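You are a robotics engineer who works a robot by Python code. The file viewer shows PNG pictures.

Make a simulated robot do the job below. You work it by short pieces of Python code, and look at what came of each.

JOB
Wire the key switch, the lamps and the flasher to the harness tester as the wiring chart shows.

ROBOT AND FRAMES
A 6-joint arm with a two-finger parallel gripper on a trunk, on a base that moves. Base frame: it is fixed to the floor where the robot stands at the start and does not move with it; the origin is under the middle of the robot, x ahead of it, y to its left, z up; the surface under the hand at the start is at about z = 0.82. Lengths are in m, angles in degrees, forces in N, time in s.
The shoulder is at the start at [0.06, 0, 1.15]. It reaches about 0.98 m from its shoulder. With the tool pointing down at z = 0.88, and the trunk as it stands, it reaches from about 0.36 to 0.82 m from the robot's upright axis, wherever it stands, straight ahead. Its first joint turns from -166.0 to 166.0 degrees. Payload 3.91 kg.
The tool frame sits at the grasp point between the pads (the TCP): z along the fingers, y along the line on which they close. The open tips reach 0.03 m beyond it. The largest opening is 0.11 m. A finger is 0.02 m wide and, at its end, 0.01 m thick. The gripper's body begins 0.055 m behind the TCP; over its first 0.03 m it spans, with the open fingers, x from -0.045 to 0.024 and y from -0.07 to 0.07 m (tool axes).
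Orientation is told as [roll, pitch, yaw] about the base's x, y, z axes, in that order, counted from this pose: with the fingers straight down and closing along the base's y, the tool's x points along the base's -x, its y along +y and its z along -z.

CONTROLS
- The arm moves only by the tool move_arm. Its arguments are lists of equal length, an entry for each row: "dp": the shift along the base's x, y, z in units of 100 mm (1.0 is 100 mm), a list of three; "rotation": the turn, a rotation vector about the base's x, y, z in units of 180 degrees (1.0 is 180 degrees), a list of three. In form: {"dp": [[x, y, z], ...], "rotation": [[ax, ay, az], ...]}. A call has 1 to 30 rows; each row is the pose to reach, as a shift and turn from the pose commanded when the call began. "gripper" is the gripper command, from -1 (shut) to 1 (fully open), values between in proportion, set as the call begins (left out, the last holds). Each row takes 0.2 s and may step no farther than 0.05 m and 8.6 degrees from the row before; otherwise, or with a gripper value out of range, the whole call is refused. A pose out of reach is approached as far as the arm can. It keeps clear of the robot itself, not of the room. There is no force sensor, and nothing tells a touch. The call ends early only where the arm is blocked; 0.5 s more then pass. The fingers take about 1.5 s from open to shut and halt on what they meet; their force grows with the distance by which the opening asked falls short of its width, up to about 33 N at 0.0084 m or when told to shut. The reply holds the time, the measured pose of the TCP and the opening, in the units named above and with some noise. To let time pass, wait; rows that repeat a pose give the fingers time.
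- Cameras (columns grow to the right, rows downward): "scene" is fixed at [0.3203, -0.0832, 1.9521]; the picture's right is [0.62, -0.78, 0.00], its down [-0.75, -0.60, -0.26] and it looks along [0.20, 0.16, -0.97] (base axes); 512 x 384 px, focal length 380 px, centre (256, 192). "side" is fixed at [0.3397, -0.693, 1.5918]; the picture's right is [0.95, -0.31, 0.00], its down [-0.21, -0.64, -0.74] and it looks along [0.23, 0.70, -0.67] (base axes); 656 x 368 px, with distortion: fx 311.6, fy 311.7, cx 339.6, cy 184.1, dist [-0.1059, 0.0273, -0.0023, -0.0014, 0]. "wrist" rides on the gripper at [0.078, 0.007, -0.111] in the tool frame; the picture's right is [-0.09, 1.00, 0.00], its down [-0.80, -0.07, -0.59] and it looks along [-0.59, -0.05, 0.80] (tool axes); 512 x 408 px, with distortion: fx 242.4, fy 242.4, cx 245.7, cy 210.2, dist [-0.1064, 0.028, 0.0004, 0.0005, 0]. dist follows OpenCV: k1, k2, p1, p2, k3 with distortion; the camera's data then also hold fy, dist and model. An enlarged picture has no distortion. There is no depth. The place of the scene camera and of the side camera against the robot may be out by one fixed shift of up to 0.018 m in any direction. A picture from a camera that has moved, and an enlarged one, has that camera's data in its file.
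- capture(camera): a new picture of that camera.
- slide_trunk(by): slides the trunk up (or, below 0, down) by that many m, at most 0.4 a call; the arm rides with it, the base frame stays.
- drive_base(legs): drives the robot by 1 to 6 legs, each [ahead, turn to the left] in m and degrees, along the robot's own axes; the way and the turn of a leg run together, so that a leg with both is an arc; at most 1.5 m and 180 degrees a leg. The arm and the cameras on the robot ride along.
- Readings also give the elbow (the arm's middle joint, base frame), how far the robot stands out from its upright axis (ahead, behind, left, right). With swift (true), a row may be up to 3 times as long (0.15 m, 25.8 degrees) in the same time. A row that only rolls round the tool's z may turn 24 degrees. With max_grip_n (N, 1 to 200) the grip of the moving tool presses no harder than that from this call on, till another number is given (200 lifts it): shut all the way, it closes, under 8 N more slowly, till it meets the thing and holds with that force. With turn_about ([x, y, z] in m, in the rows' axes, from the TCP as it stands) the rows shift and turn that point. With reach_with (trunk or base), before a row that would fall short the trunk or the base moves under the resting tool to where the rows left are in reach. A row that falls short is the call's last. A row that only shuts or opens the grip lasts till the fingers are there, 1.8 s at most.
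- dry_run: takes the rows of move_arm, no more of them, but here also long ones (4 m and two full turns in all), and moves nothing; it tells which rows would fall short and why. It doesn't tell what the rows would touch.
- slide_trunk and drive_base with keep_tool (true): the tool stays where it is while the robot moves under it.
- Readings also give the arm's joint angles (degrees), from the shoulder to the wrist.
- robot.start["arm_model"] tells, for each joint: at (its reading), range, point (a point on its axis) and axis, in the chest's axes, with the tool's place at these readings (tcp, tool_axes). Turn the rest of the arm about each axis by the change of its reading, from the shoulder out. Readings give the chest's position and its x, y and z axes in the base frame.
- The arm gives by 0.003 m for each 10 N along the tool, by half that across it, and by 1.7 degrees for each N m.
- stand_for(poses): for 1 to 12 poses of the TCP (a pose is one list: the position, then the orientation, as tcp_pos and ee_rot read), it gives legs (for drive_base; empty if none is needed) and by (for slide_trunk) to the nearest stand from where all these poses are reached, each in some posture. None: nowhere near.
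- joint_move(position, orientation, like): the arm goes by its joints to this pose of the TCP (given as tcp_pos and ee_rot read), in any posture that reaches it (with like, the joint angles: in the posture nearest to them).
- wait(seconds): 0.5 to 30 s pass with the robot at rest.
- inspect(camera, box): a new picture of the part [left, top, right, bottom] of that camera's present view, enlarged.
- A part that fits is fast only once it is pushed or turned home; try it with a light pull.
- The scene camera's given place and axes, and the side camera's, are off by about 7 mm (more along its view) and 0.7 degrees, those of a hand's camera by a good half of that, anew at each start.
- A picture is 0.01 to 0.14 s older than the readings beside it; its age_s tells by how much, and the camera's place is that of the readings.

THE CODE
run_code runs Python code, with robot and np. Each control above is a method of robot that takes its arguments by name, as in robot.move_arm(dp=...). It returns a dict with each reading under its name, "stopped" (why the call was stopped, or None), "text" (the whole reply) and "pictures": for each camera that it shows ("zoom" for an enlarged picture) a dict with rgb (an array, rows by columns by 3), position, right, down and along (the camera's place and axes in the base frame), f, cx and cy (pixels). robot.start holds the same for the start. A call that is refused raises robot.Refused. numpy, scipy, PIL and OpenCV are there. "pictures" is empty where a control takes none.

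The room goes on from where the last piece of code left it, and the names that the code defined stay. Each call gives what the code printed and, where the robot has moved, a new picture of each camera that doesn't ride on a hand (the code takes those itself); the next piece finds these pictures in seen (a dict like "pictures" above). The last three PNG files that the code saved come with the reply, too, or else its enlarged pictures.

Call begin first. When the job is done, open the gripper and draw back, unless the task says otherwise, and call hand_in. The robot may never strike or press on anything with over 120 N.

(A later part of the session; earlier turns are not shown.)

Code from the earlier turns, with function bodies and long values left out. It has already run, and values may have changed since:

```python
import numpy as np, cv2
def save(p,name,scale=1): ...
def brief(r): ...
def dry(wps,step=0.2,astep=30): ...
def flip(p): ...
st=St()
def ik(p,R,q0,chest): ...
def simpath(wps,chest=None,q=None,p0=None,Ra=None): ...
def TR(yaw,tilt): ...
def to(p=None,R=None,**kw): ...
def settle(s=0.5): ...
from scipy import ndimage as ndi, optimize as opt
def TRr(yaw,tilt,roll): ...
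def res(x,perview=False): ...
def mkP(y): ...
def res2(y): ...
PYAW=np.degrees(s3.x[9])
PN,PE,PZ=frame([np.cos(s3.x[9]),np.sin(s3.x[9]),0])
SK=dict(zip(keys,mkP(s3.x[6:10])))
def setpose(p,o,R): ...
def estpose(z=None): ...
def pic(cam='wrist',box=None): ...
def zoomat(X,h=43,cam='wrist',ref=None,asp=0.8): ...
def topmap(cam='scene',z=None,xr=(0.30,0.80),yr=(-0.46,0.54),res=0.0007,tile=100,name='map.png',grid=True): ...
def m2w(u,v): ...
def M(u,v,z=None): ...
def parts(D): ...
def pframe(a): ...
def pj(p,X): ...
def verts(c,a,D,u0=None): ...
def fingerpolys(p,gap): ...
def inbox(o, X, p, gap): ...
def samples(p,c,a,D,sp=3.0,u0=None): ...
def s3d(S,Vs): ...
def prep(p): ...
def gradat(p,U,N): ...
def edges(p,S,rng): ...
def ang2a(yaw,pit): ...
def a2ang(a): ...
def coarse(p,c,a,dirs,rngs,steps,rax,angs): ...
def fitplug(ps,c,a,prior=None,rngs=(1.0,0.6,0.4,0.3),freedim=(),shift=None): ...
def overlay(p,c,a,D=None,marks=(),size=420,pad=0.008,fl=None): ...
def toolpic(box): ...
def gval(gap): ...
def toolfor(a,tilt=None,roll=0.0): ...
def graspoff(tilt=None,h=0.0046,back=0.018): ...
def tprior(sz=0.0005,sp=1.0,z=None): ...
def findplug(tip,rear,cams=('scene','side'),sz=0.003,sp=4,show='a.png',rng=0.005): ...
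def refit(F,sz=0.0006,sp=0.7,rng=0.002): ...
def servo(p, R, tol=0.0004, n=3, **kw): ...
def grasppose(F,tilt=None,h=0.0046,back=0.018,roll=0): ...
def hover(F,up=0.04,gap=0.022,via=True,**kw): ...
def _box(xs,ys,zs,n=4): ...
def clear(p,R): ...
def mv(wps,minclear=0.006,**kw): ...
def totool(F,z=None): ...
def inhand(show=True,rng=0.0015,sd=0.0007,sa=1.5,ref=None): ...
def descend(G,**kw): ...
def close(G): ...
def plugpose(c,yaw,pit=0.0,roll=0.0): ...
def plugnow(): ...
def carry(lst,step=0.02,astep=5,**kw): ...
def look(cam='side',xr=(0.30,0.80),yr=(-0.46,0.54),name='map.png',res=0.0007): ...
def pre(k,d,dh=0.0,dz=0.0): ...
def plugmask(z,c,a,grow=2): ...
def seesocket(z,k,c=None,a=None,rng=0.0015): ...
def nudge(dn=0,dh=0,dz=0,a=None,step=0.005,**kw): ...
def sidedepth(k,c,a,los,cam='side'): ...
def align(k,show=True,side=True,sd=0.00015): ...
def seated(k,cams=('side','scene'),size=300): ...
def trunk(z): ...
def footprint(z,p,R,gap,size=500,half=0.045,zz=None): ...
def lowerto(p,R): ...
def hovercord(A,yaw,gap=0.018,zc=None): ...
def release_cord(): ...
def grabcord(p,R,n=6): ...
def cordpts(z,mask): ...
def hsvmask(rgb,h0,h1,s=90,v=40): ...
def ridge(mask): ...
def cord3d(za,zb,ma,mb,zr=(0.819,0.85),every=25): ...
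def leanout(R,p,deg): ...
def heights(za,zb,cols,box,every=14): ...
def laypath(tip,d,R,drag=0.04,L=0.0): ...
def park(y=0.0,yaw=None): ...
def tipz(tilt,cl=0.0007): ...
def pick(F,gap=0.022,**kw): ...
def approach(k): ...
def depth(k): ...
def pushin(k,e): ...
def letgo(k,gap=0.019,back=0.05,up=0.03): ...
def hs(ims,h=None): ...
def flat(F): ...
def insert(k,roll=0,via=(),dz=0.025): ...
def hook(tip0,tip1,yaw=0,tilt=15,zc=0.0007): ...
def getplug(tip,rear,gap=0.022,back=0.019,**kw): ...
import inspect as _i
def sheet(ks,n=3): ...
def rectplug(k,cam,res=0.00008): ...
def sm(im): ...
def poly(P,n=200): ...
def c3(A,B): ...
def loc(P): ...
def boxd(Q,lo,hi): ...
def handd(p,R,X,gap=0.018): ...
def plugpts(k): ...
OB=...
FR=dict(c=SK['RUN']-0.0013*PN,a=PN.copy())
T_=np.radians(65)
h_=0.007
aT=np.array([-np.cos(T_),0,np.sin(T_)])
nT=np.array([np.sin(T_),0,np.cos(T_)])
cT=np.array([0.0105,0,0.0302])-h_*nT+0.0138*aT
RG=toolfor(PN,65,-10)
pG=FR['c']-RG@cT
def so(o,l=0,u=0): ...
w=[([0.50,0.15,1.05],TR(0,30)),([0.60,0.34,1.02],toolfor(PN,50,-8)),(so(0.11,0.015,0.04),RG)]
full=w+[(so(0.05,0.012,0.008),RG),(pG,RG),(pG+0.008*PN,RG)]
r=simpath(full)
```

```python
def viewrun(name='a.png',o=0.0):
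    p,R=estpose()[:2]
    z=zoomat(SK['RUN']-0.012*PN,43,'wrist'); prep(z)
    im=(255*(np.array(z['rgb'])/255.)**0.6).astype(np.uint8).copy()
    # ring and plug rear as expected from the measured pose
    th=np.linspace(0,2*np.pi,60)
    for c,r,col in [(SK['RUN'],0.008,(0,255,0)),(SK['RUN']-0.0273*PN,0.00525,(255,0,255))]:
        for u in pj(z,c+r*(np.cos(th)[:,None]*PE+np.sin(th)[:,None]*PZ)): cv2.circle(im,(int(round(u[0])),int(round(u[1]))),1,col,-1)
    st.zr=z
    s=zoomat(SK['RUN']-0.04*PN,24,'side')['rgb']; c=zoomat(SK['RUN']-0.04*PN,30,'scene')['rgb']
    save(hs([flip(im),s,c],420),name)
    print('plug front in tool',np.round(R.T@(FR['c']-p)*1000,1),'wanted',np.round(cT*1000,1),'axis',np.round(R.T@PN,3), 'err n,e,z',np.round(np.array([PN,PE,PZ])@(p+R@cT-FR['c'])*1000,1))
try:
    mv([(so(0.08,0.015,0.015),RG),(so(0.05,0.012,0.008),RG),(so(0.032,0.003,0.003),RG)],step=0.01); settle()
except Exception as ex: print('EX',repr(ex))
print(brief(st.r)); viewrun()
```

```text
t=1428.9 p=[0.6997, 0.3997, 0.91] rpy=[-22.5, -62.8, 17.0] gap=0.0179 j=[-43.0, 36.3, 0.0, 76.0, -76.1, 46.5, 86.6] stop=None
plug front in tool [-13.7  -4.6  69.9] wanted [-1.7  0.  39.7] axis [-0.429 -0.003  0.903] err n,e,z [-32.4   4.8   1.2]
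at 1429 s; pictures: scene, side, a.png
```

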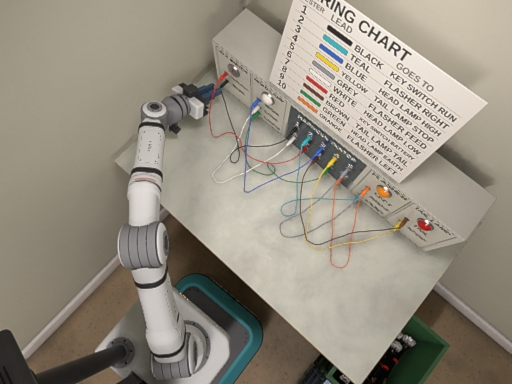

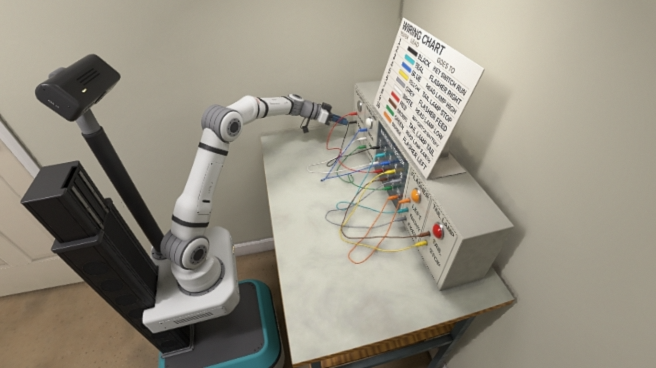

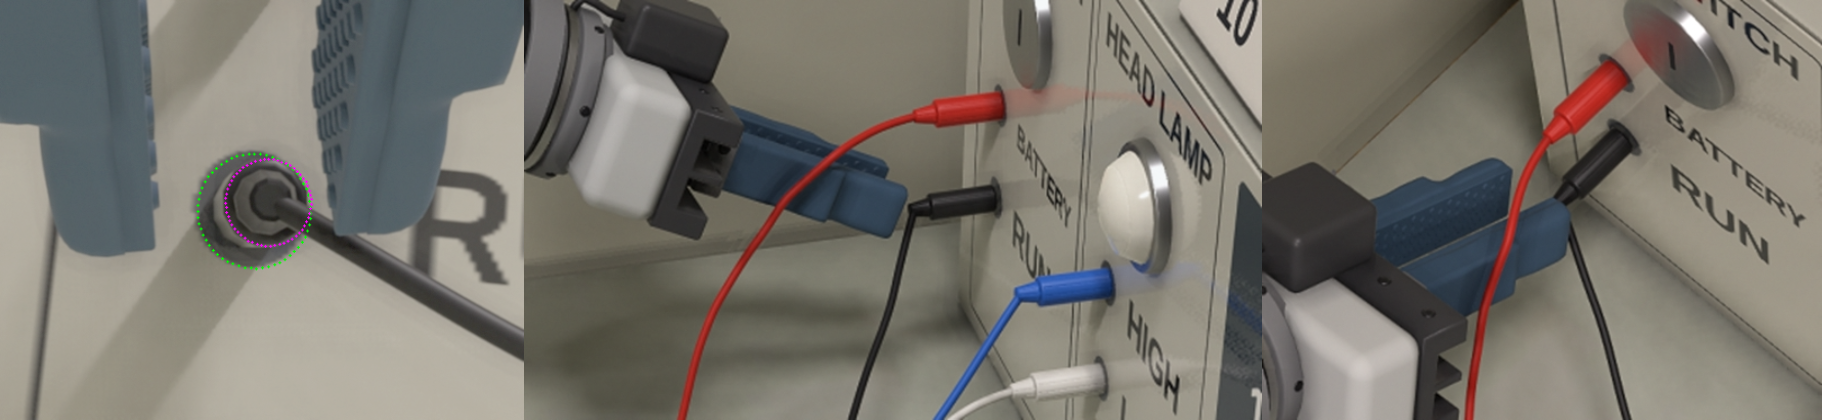

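```python
def ringtool():
    z=zoomat(SK['RUN']-0.012*PN,43,'wrist'); prep(z)
    g=cv2.GaussianBlur(np.array(z['rgb']).astype(np.float32).mean(2),(0,0),1.2)
    th=np.linspace(0,2*np.pi,90,endpoint=False); D=np.cos(th)[:,None]*PE+np.sin(th)[:,None]*PZ
    best=(-1e9,)
    for de in np.arange(-0.003,0.00301,0.0001):
        for dz in np.arange(-0.003,0.00301,0.0001):
            c=SK['RUN']+de*PE+dz*PZ
            a=pj(z,c+0.0084*D); b=pj(z,c+0.0076*D)
            s=np.clip(ndi.map_coordinates(g,[a[:,1],a[:,0]],order=1)-ndi.map_coordinates(g,[b[:,1],b[:,0]],order=1),-5,30).mean()
            if s>best[0]: best=(s,c)
    c=best[1]; p,R=np.array(z['tcp']),np.array(z['R'])
    im=(255*(np.array(z['rgb'])/255.)**0.6).astype(np.uint8).copy()
    for cc,r,col in [(c,0.008,(0,255,0)),(c-0.0273*PN,0.00525,(255,0,255))]:
        for u in pj(z,cc+r*D[::2]): cv2.circle(im,(int(round(u[0])),int(round(u[1]))),1,col,-1)
    err=np.array([PN,PE,PZ])@(p+R@cT-(c-0.0013*PN))
    print('score',round(best[0],1),'shift',np.round((c-SK['RUN'])*1000,1),'err n,e,z',np.round(err*1000,2))
    s=zoomat(SK['RUN']-0.03*PN,20,'side')['rgb']; cc=zoomat(SK['RUN']-0.03*PN,24,'scene')['rgb']
    save(hs([flip(im),s,cc],420),'a.png')
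    return err
try:
    e=ringtool(); nudge(0,-e[1],0.005-e[2])
    nudge(0.022); e=ringtool()
except Exception as ex: print('EX',repr(ex))
print(brief(st.r))
```

```text
score 27.2 shift [0.  0.5 0.4] err n,e,z [-32.39   4.29   0.81]
score 27.6 shift [ 0.   0.6 -0.1] err n,e,z [-10.34  -0.01   5.66]
t=1432.2 p=[0.7229, 0.3942, 0.9144] rpy=[-22.5, -62.8, 17.0] gap=0.0179 j=[-41.3, 38.0, 0.0, 72.3, -74.4, 45.5, 83.3] stop=None
at 1432 s; pictures: scene, side, a.png
```

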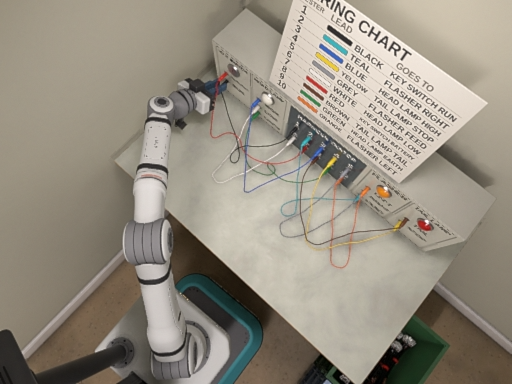

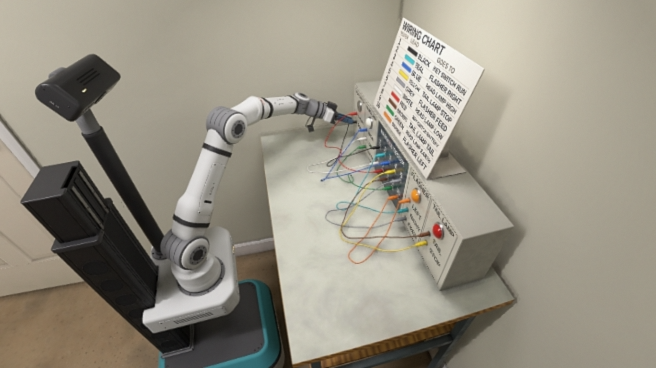

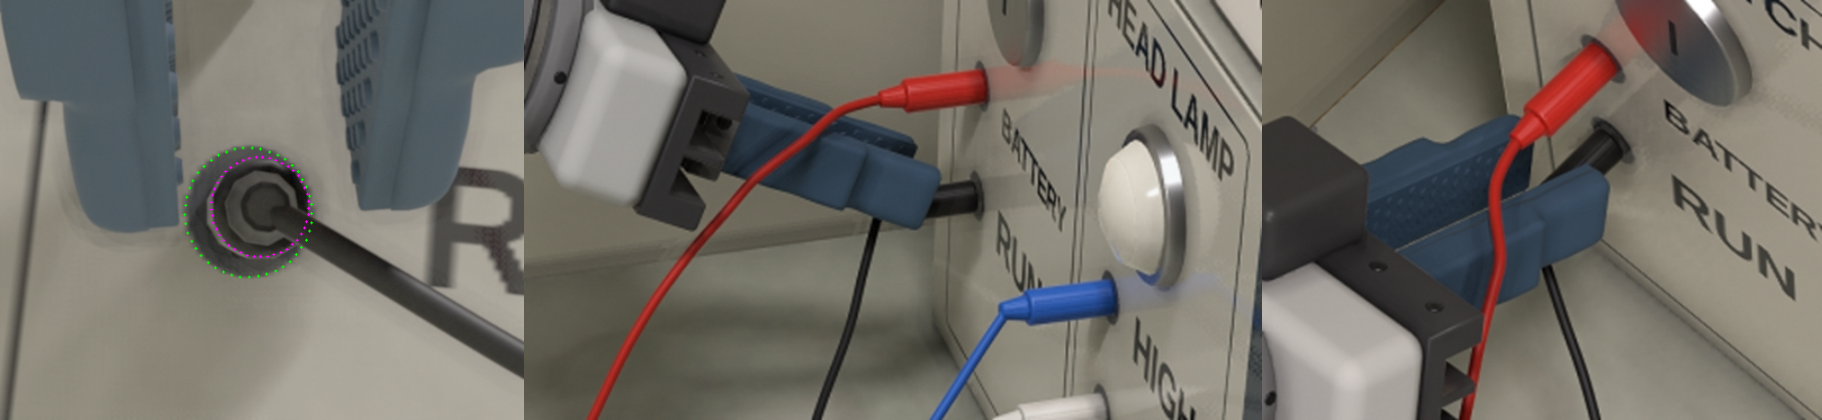

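```python
try:
    nudge(0.006,0,-0.002); nudge(0.0040,0,-0.0036); e=ringtool()
    if abs(e[1])>0.0003 or abs(e[2])>0.0008:
        nudge(0,-e[1],-e[2]); e=ringtool()
except Exception as ex: print('EX',repr(ex))
print(brief(st.r))
```

```text
score 26.3 shift [0.  0.5 0.6] err n,e,z [-0.2  -0.34  0.1 ]
score 25.9 shift [0.1 1.  0.5] err n,e,z [-1.02 -0.75 -0.11]
t=1435.6 p=[0.7306, 0.3929, 0.9099] rpy=[-22.5, -62.8, 17.0] gap=0.0183 j=[-40.7, 39.2, 0.0, 71.0, -74.5, 44.9, 83.1] stop=None
at 1436 s; pictures: scene, side, a.png
```

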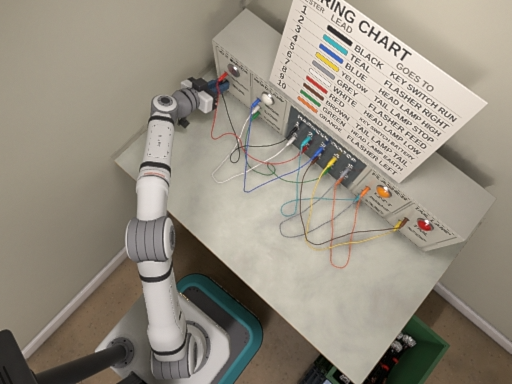

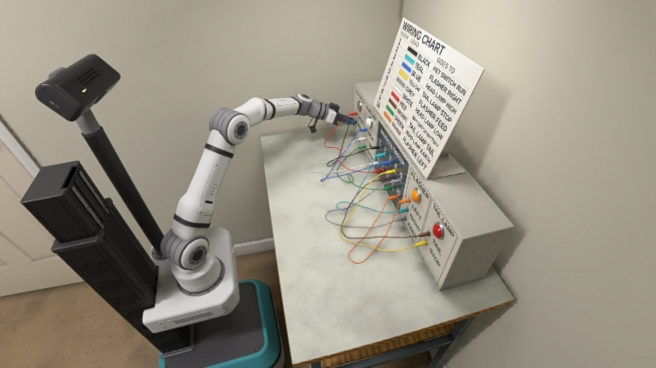

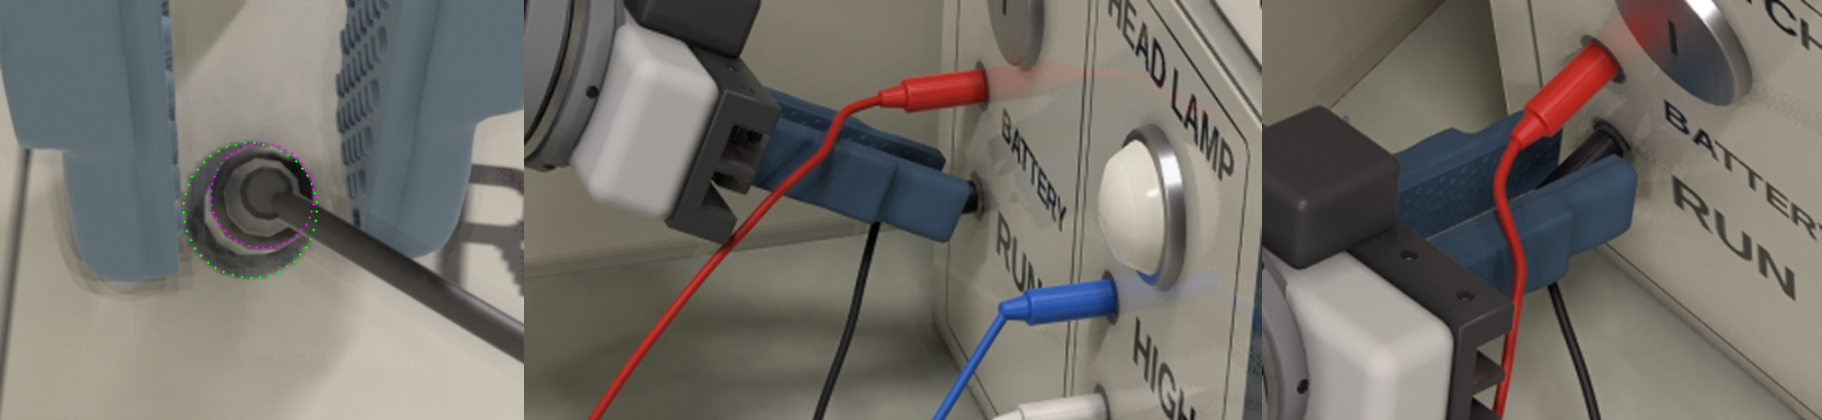

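```python
def tn():
    v=[]
    for i in range(3):
        p,R=estpose()[:2]; v.append((p+R@cT-SK['RUN'])@PN); 
        if i<2: settle()
    return -np.mean(v)*1000
try:
    nudge(0,0.0007,0); e=ringtool()
    to(gripper=-1,hold=3,max_grip_n=200); settle(); print('gap',st.r['finger_gap'])
    d0=tn(); c0=st.p.copy(); print('start',round(d0,2))
    save(np.hstack([rectplug('RUN',c) for c in ['side','scene']]),'b.png'); A0=np.hstack([rectplug('RUN',c) for c in ['side','scene']]); AA=[A0]
    if 0.0085<st.r['finger_gap']<0.0108:
        for dn in [0.003,0.002,0.0015]:
            nudge(dn,step=0.002); d=tn(); print('cmd',round((st.p-c0)@PN*1000,1),'moved',round(d0-d,2))
            AA.append(np.hstack([rectplug('RUN',c) for c in ['side','scene']]))
    save(np.vstack(AA),'b.png')
except Exception as ex: print('EX',repr(ex))
print(brief(st.r))
```

```text
score 26.6 shift [0.  0.4 0.9] err n,e,z [-0.55 -0.19 -0.09]
gap 0.0097
start 1.53
cmd 3.0 moved -0.47
cmd 5.0 moved 0.55
cmd 6.5 moved 0.57
t=1445.8 p=[0.7335, 0.3935, 0.9087] rpy=[-23.0, -62.7, 17.2] gap=0.0097 j=[-40.7, 39.9, 0.0, 69.9, -73.8, 45.5, 82.1] stop=None
at 1446 s; pictures: scene, side, a.png, b.png
```

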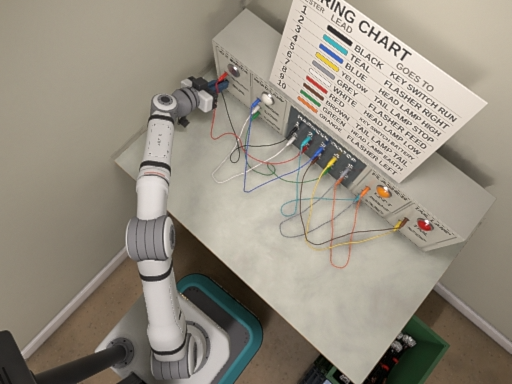

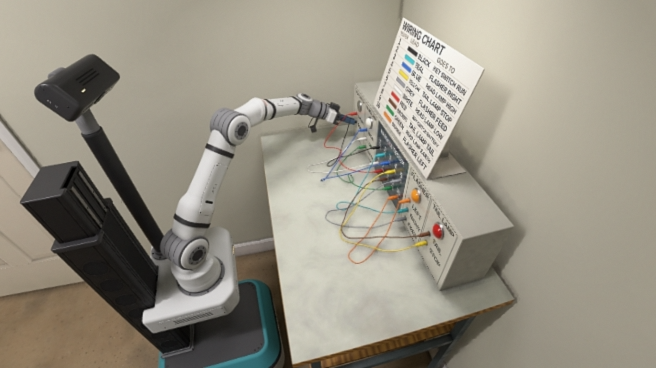

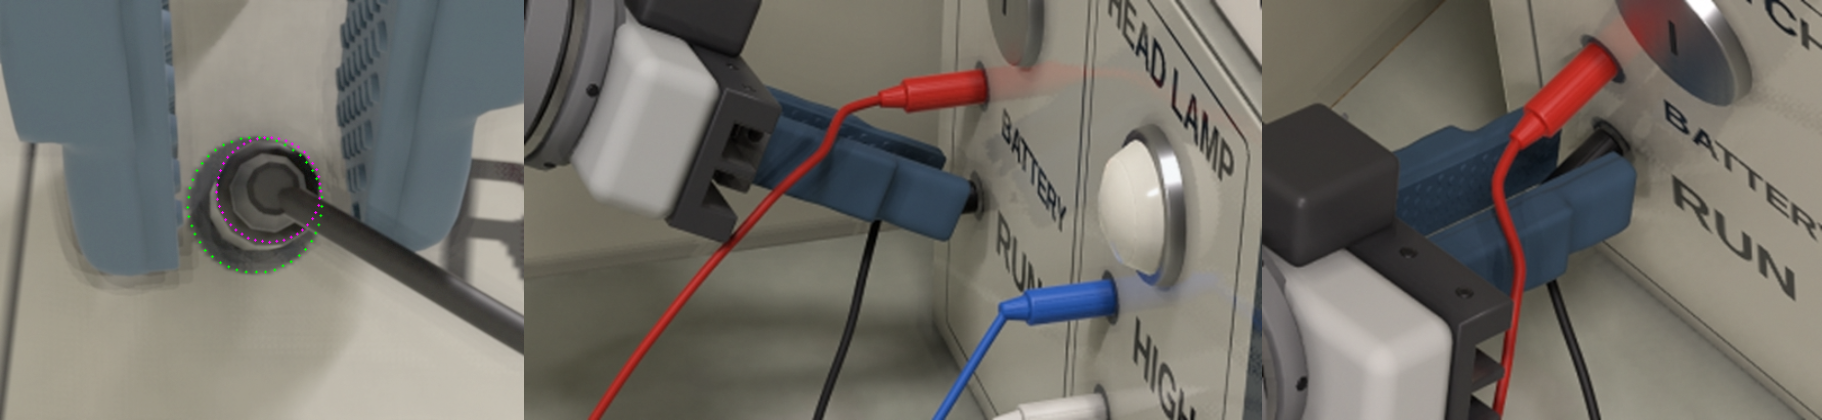

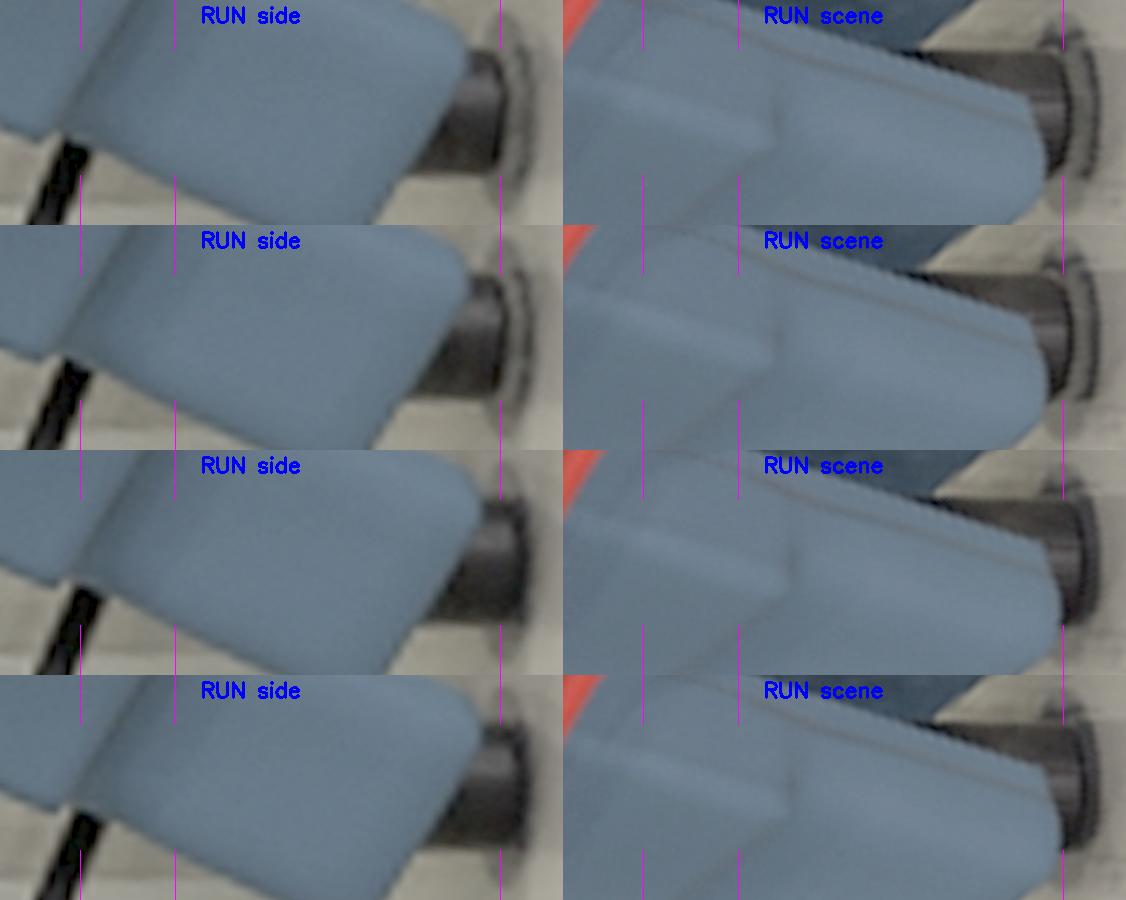

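```python
def rr(): return np.hstack([rectplug('RUN',c) for c in ['side','scene']])
try:
    nudge(-0.0052,step=0.002); AA=[rr()]
    nudge(-0.0012,step=0.002); AA.append(rr())
    nudge(0.003,step=0.002); AA.append(rr())
    nudge(-0.0015,step=0.002)
    to(gripper=gval(0.018),hold=3); settle(); print(st.r['finger_gap'])
    p0=st.p.copy()
    mv([(p0-0.005*PN+0.004*PZ,RG),(p0-0.012*PN+0.006*PZ,RG),(p0-0.034*PN+0.006*PZ+0.002*PE,RG),(so(0.05,0.012,0.008),RG),(so(0.08,0.015,0.015),RG),(so(0.11,0.015,0.04),RG)],step=0.01); settle()
    AA.append(rr()); save(np.vstack(AA),'b.png')
except Exception as ex: print('EX',repr(ex))
print(brief(st.r))
save(hs([zoomat(SK['RUN']-0.06*PN,45,'side')['rgb'],flip(pic('wrist')['rgb'])],500),'a.png')
```

```text
0.0172
t=1455.7 p=[0.6234, 0.4162, 0.9471] rpy=[-23.2, -63.0, 17.9] gap=0.0172 j=[-49.3, 28.6, 0.0, 83.3, -75.0, 52.2, 88.0] stop=None
at 1456 s; pictures: scene, side, b.png, a.png
```

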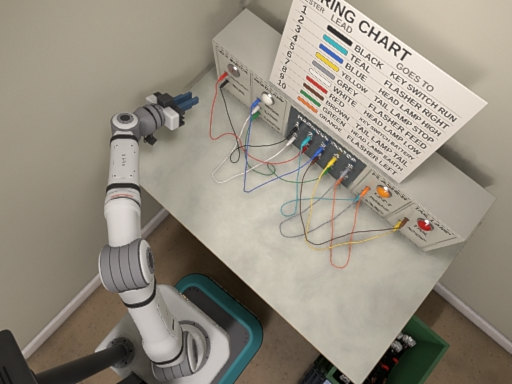

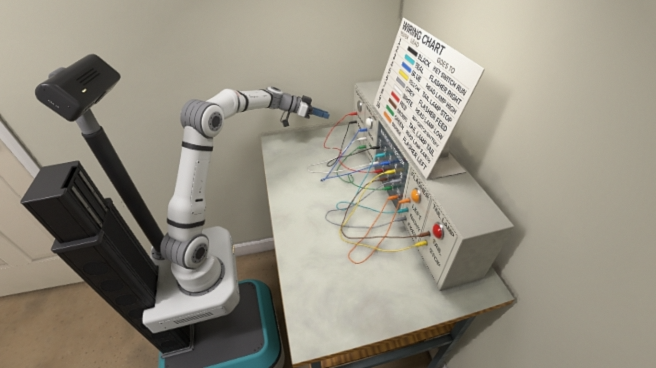

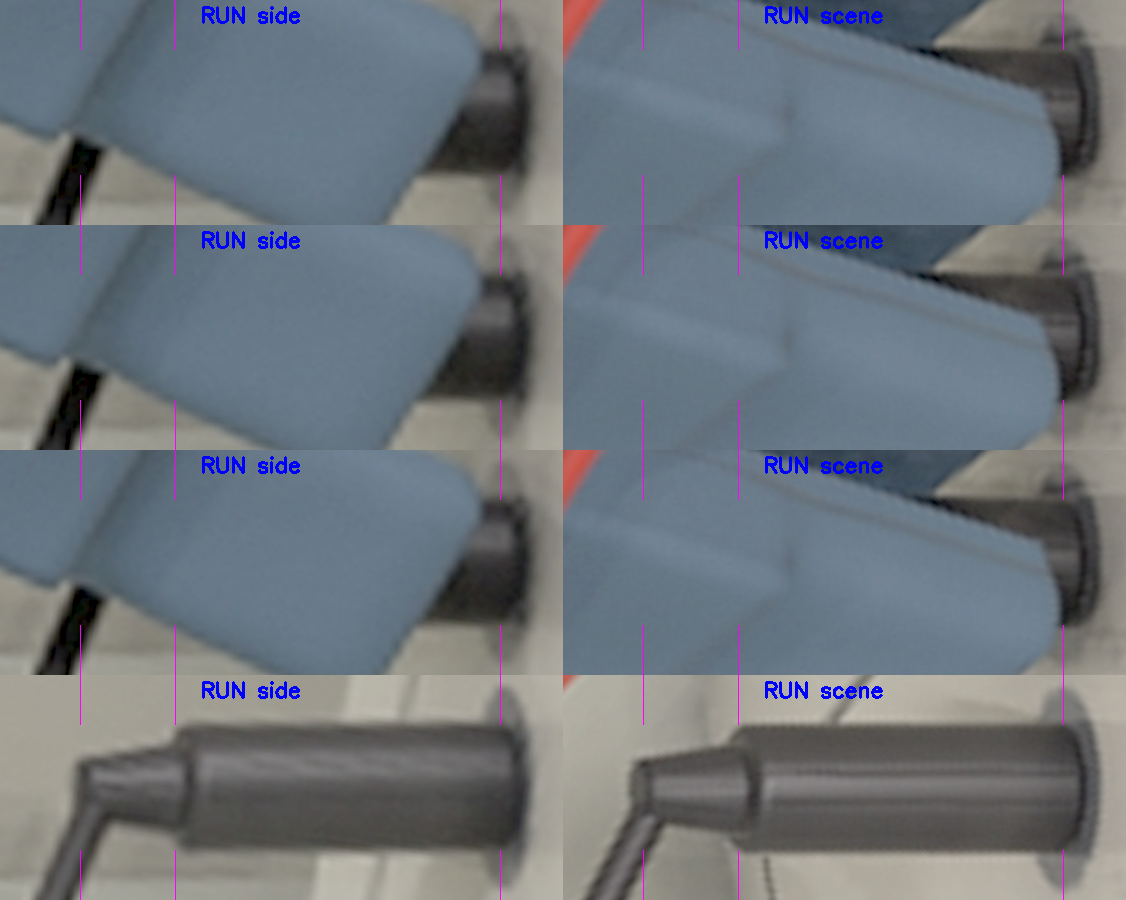

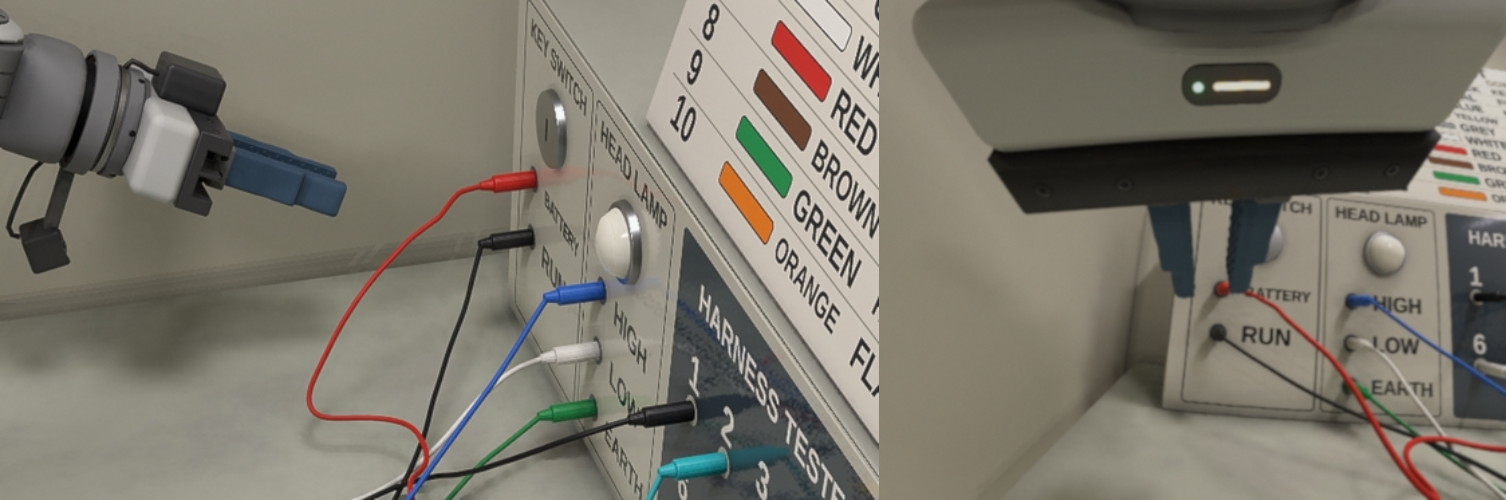

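```python
try:
    mv([([0.60,0.34,1.02],toolfor(PN,50,-8)),([0.50,0.15,1.05],TR(0,30)),([0.36,0.0,1.10],TR(PYAW,8))]); 
    to(gripper=1,hold=3); settle(3)
except Exception as ex: print('EX',repr(ex))
print(brief(st.r))
kk=[str(i) for i in range(1,11)]+['BATT','RUN','HIGH','LOW','EARTH','LEFT','RIGHT','FEED','TAIL','STOP']
save(np.vstack([np.hstack([sm(rectplug(k,c)) for k in kk[i:i+2] for c in ['side','scene']]) for i in range(0,20,2)]),'a.png')
z1=pic('scene',[200,0,500,280]); z2=pic('side',[330,10,520,290])
save(hs([cv2.resize(np.array(z1['rgb']),None,fx=2,fy=2,interpolation=cv2.INTER_CUBIC),cv2.resize(np.array(z2['rgb']),None,fx=2,fy=2,interpolation=cv2.INTER_CUBIC)],800),'b.png')
save(hs([zoomat(SK[k]-0.02*PN+np.array([0,-0.02,0.01]),52,'scene')['rgb'] for k in ['HIGH','3','LEFT']],420),'c.png')
```

```text
t=1465.2 p=[0.3594, 0.001, 1.0963] rpy=[0.2, -7.7, -3.2] gap=0.1101 j=[-0.3, -17.5, 0.0, 97.1, -0.2, 92.6, 3.3] stop=None
at 1465 s; pictures: scene, side, a.png, c.png
```

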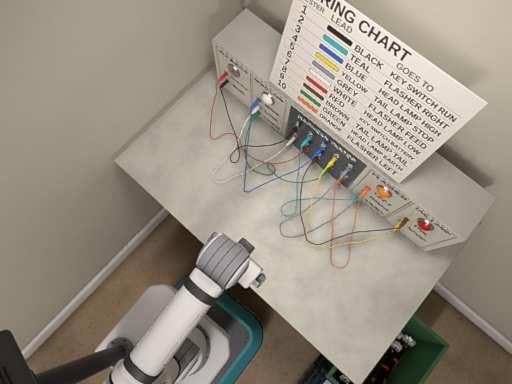

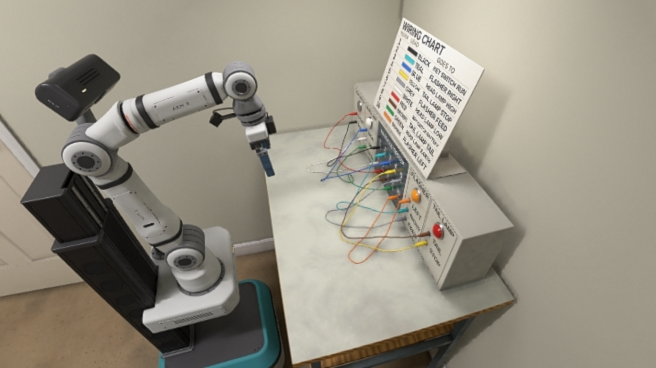

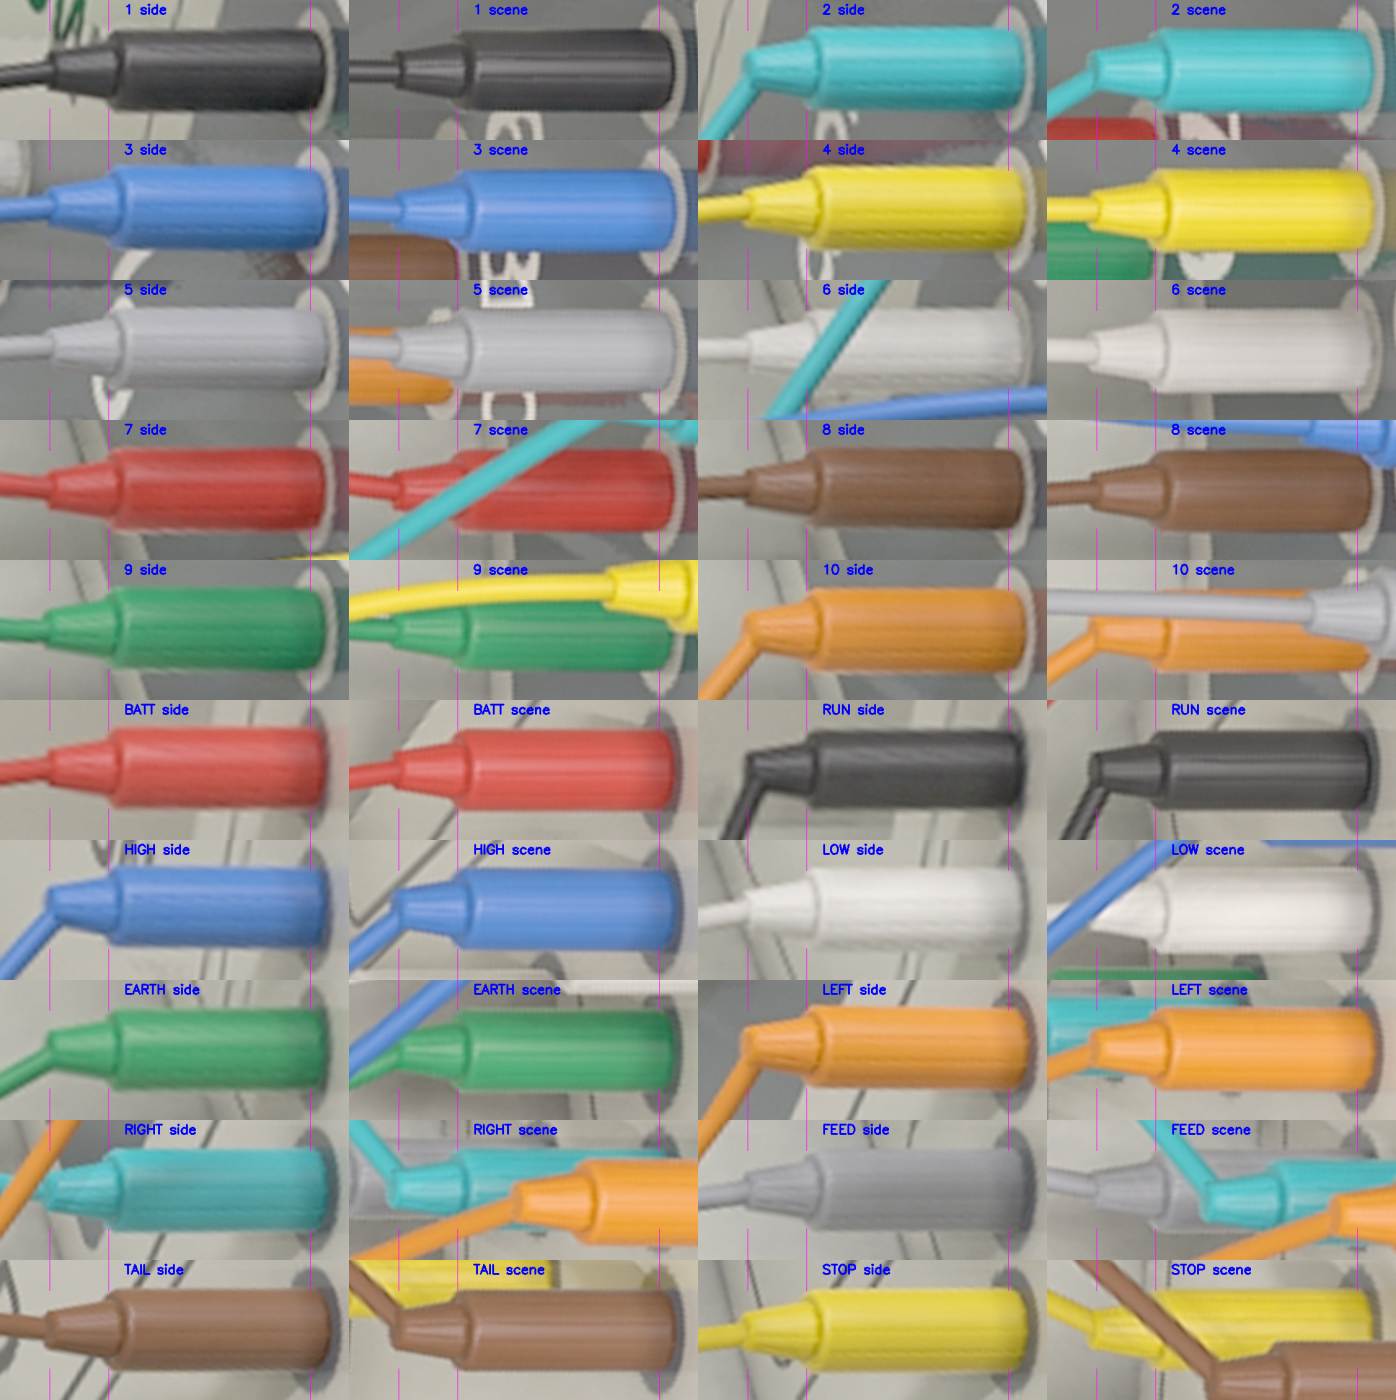

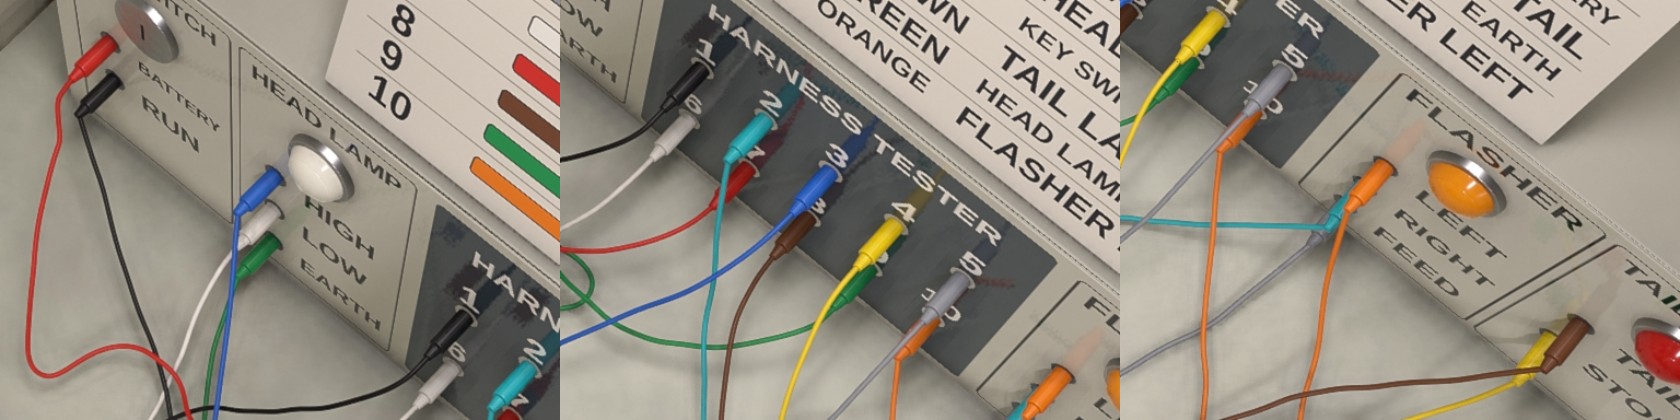

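```python
z1=pic('side',[385,10,495,185]); z2=pic('scene',[265,0,495,190])
save(hs([np.array(z1['rgb']),np.array(z2['rgb'])],600),'a.png')
s0=np.array(robot.start['pictures']['scene']['rgb']); s1=np.array(pic('scene')['rgb'])
d=np.clip(np.abs(s0.astype(int)-s1.astype(int))*3,0,255).astype(np.uint8)
save(np.hstack([s0,s1,d]),'b.png')
```

```text
at 1465 s; pictures: a.png, b.png
```

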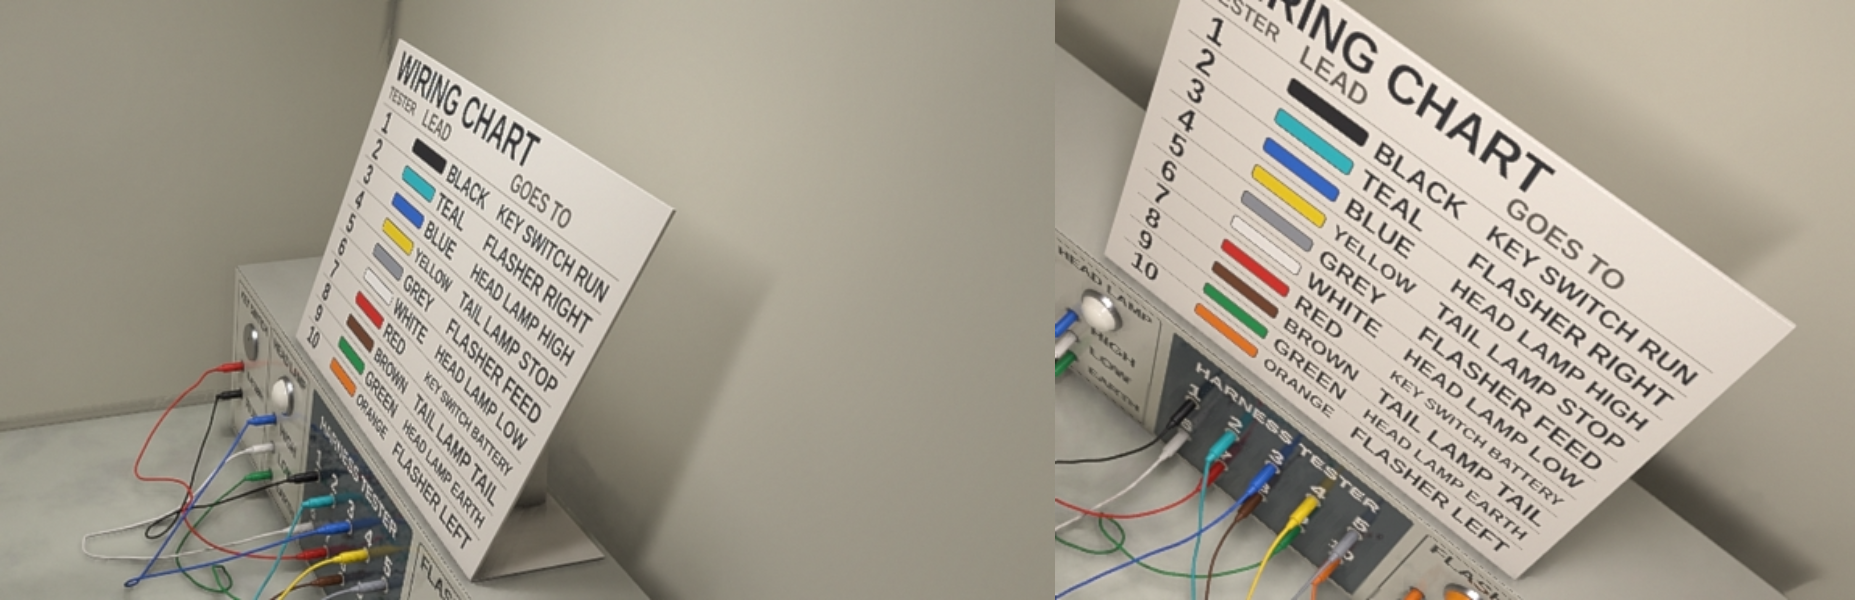

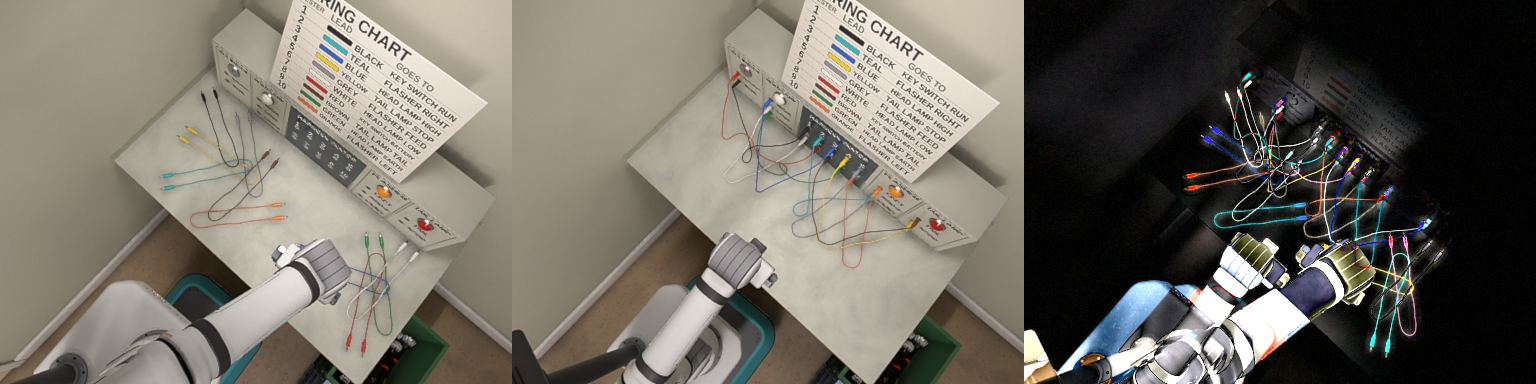

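Request:
hand_in()

```text
Handed in.
```

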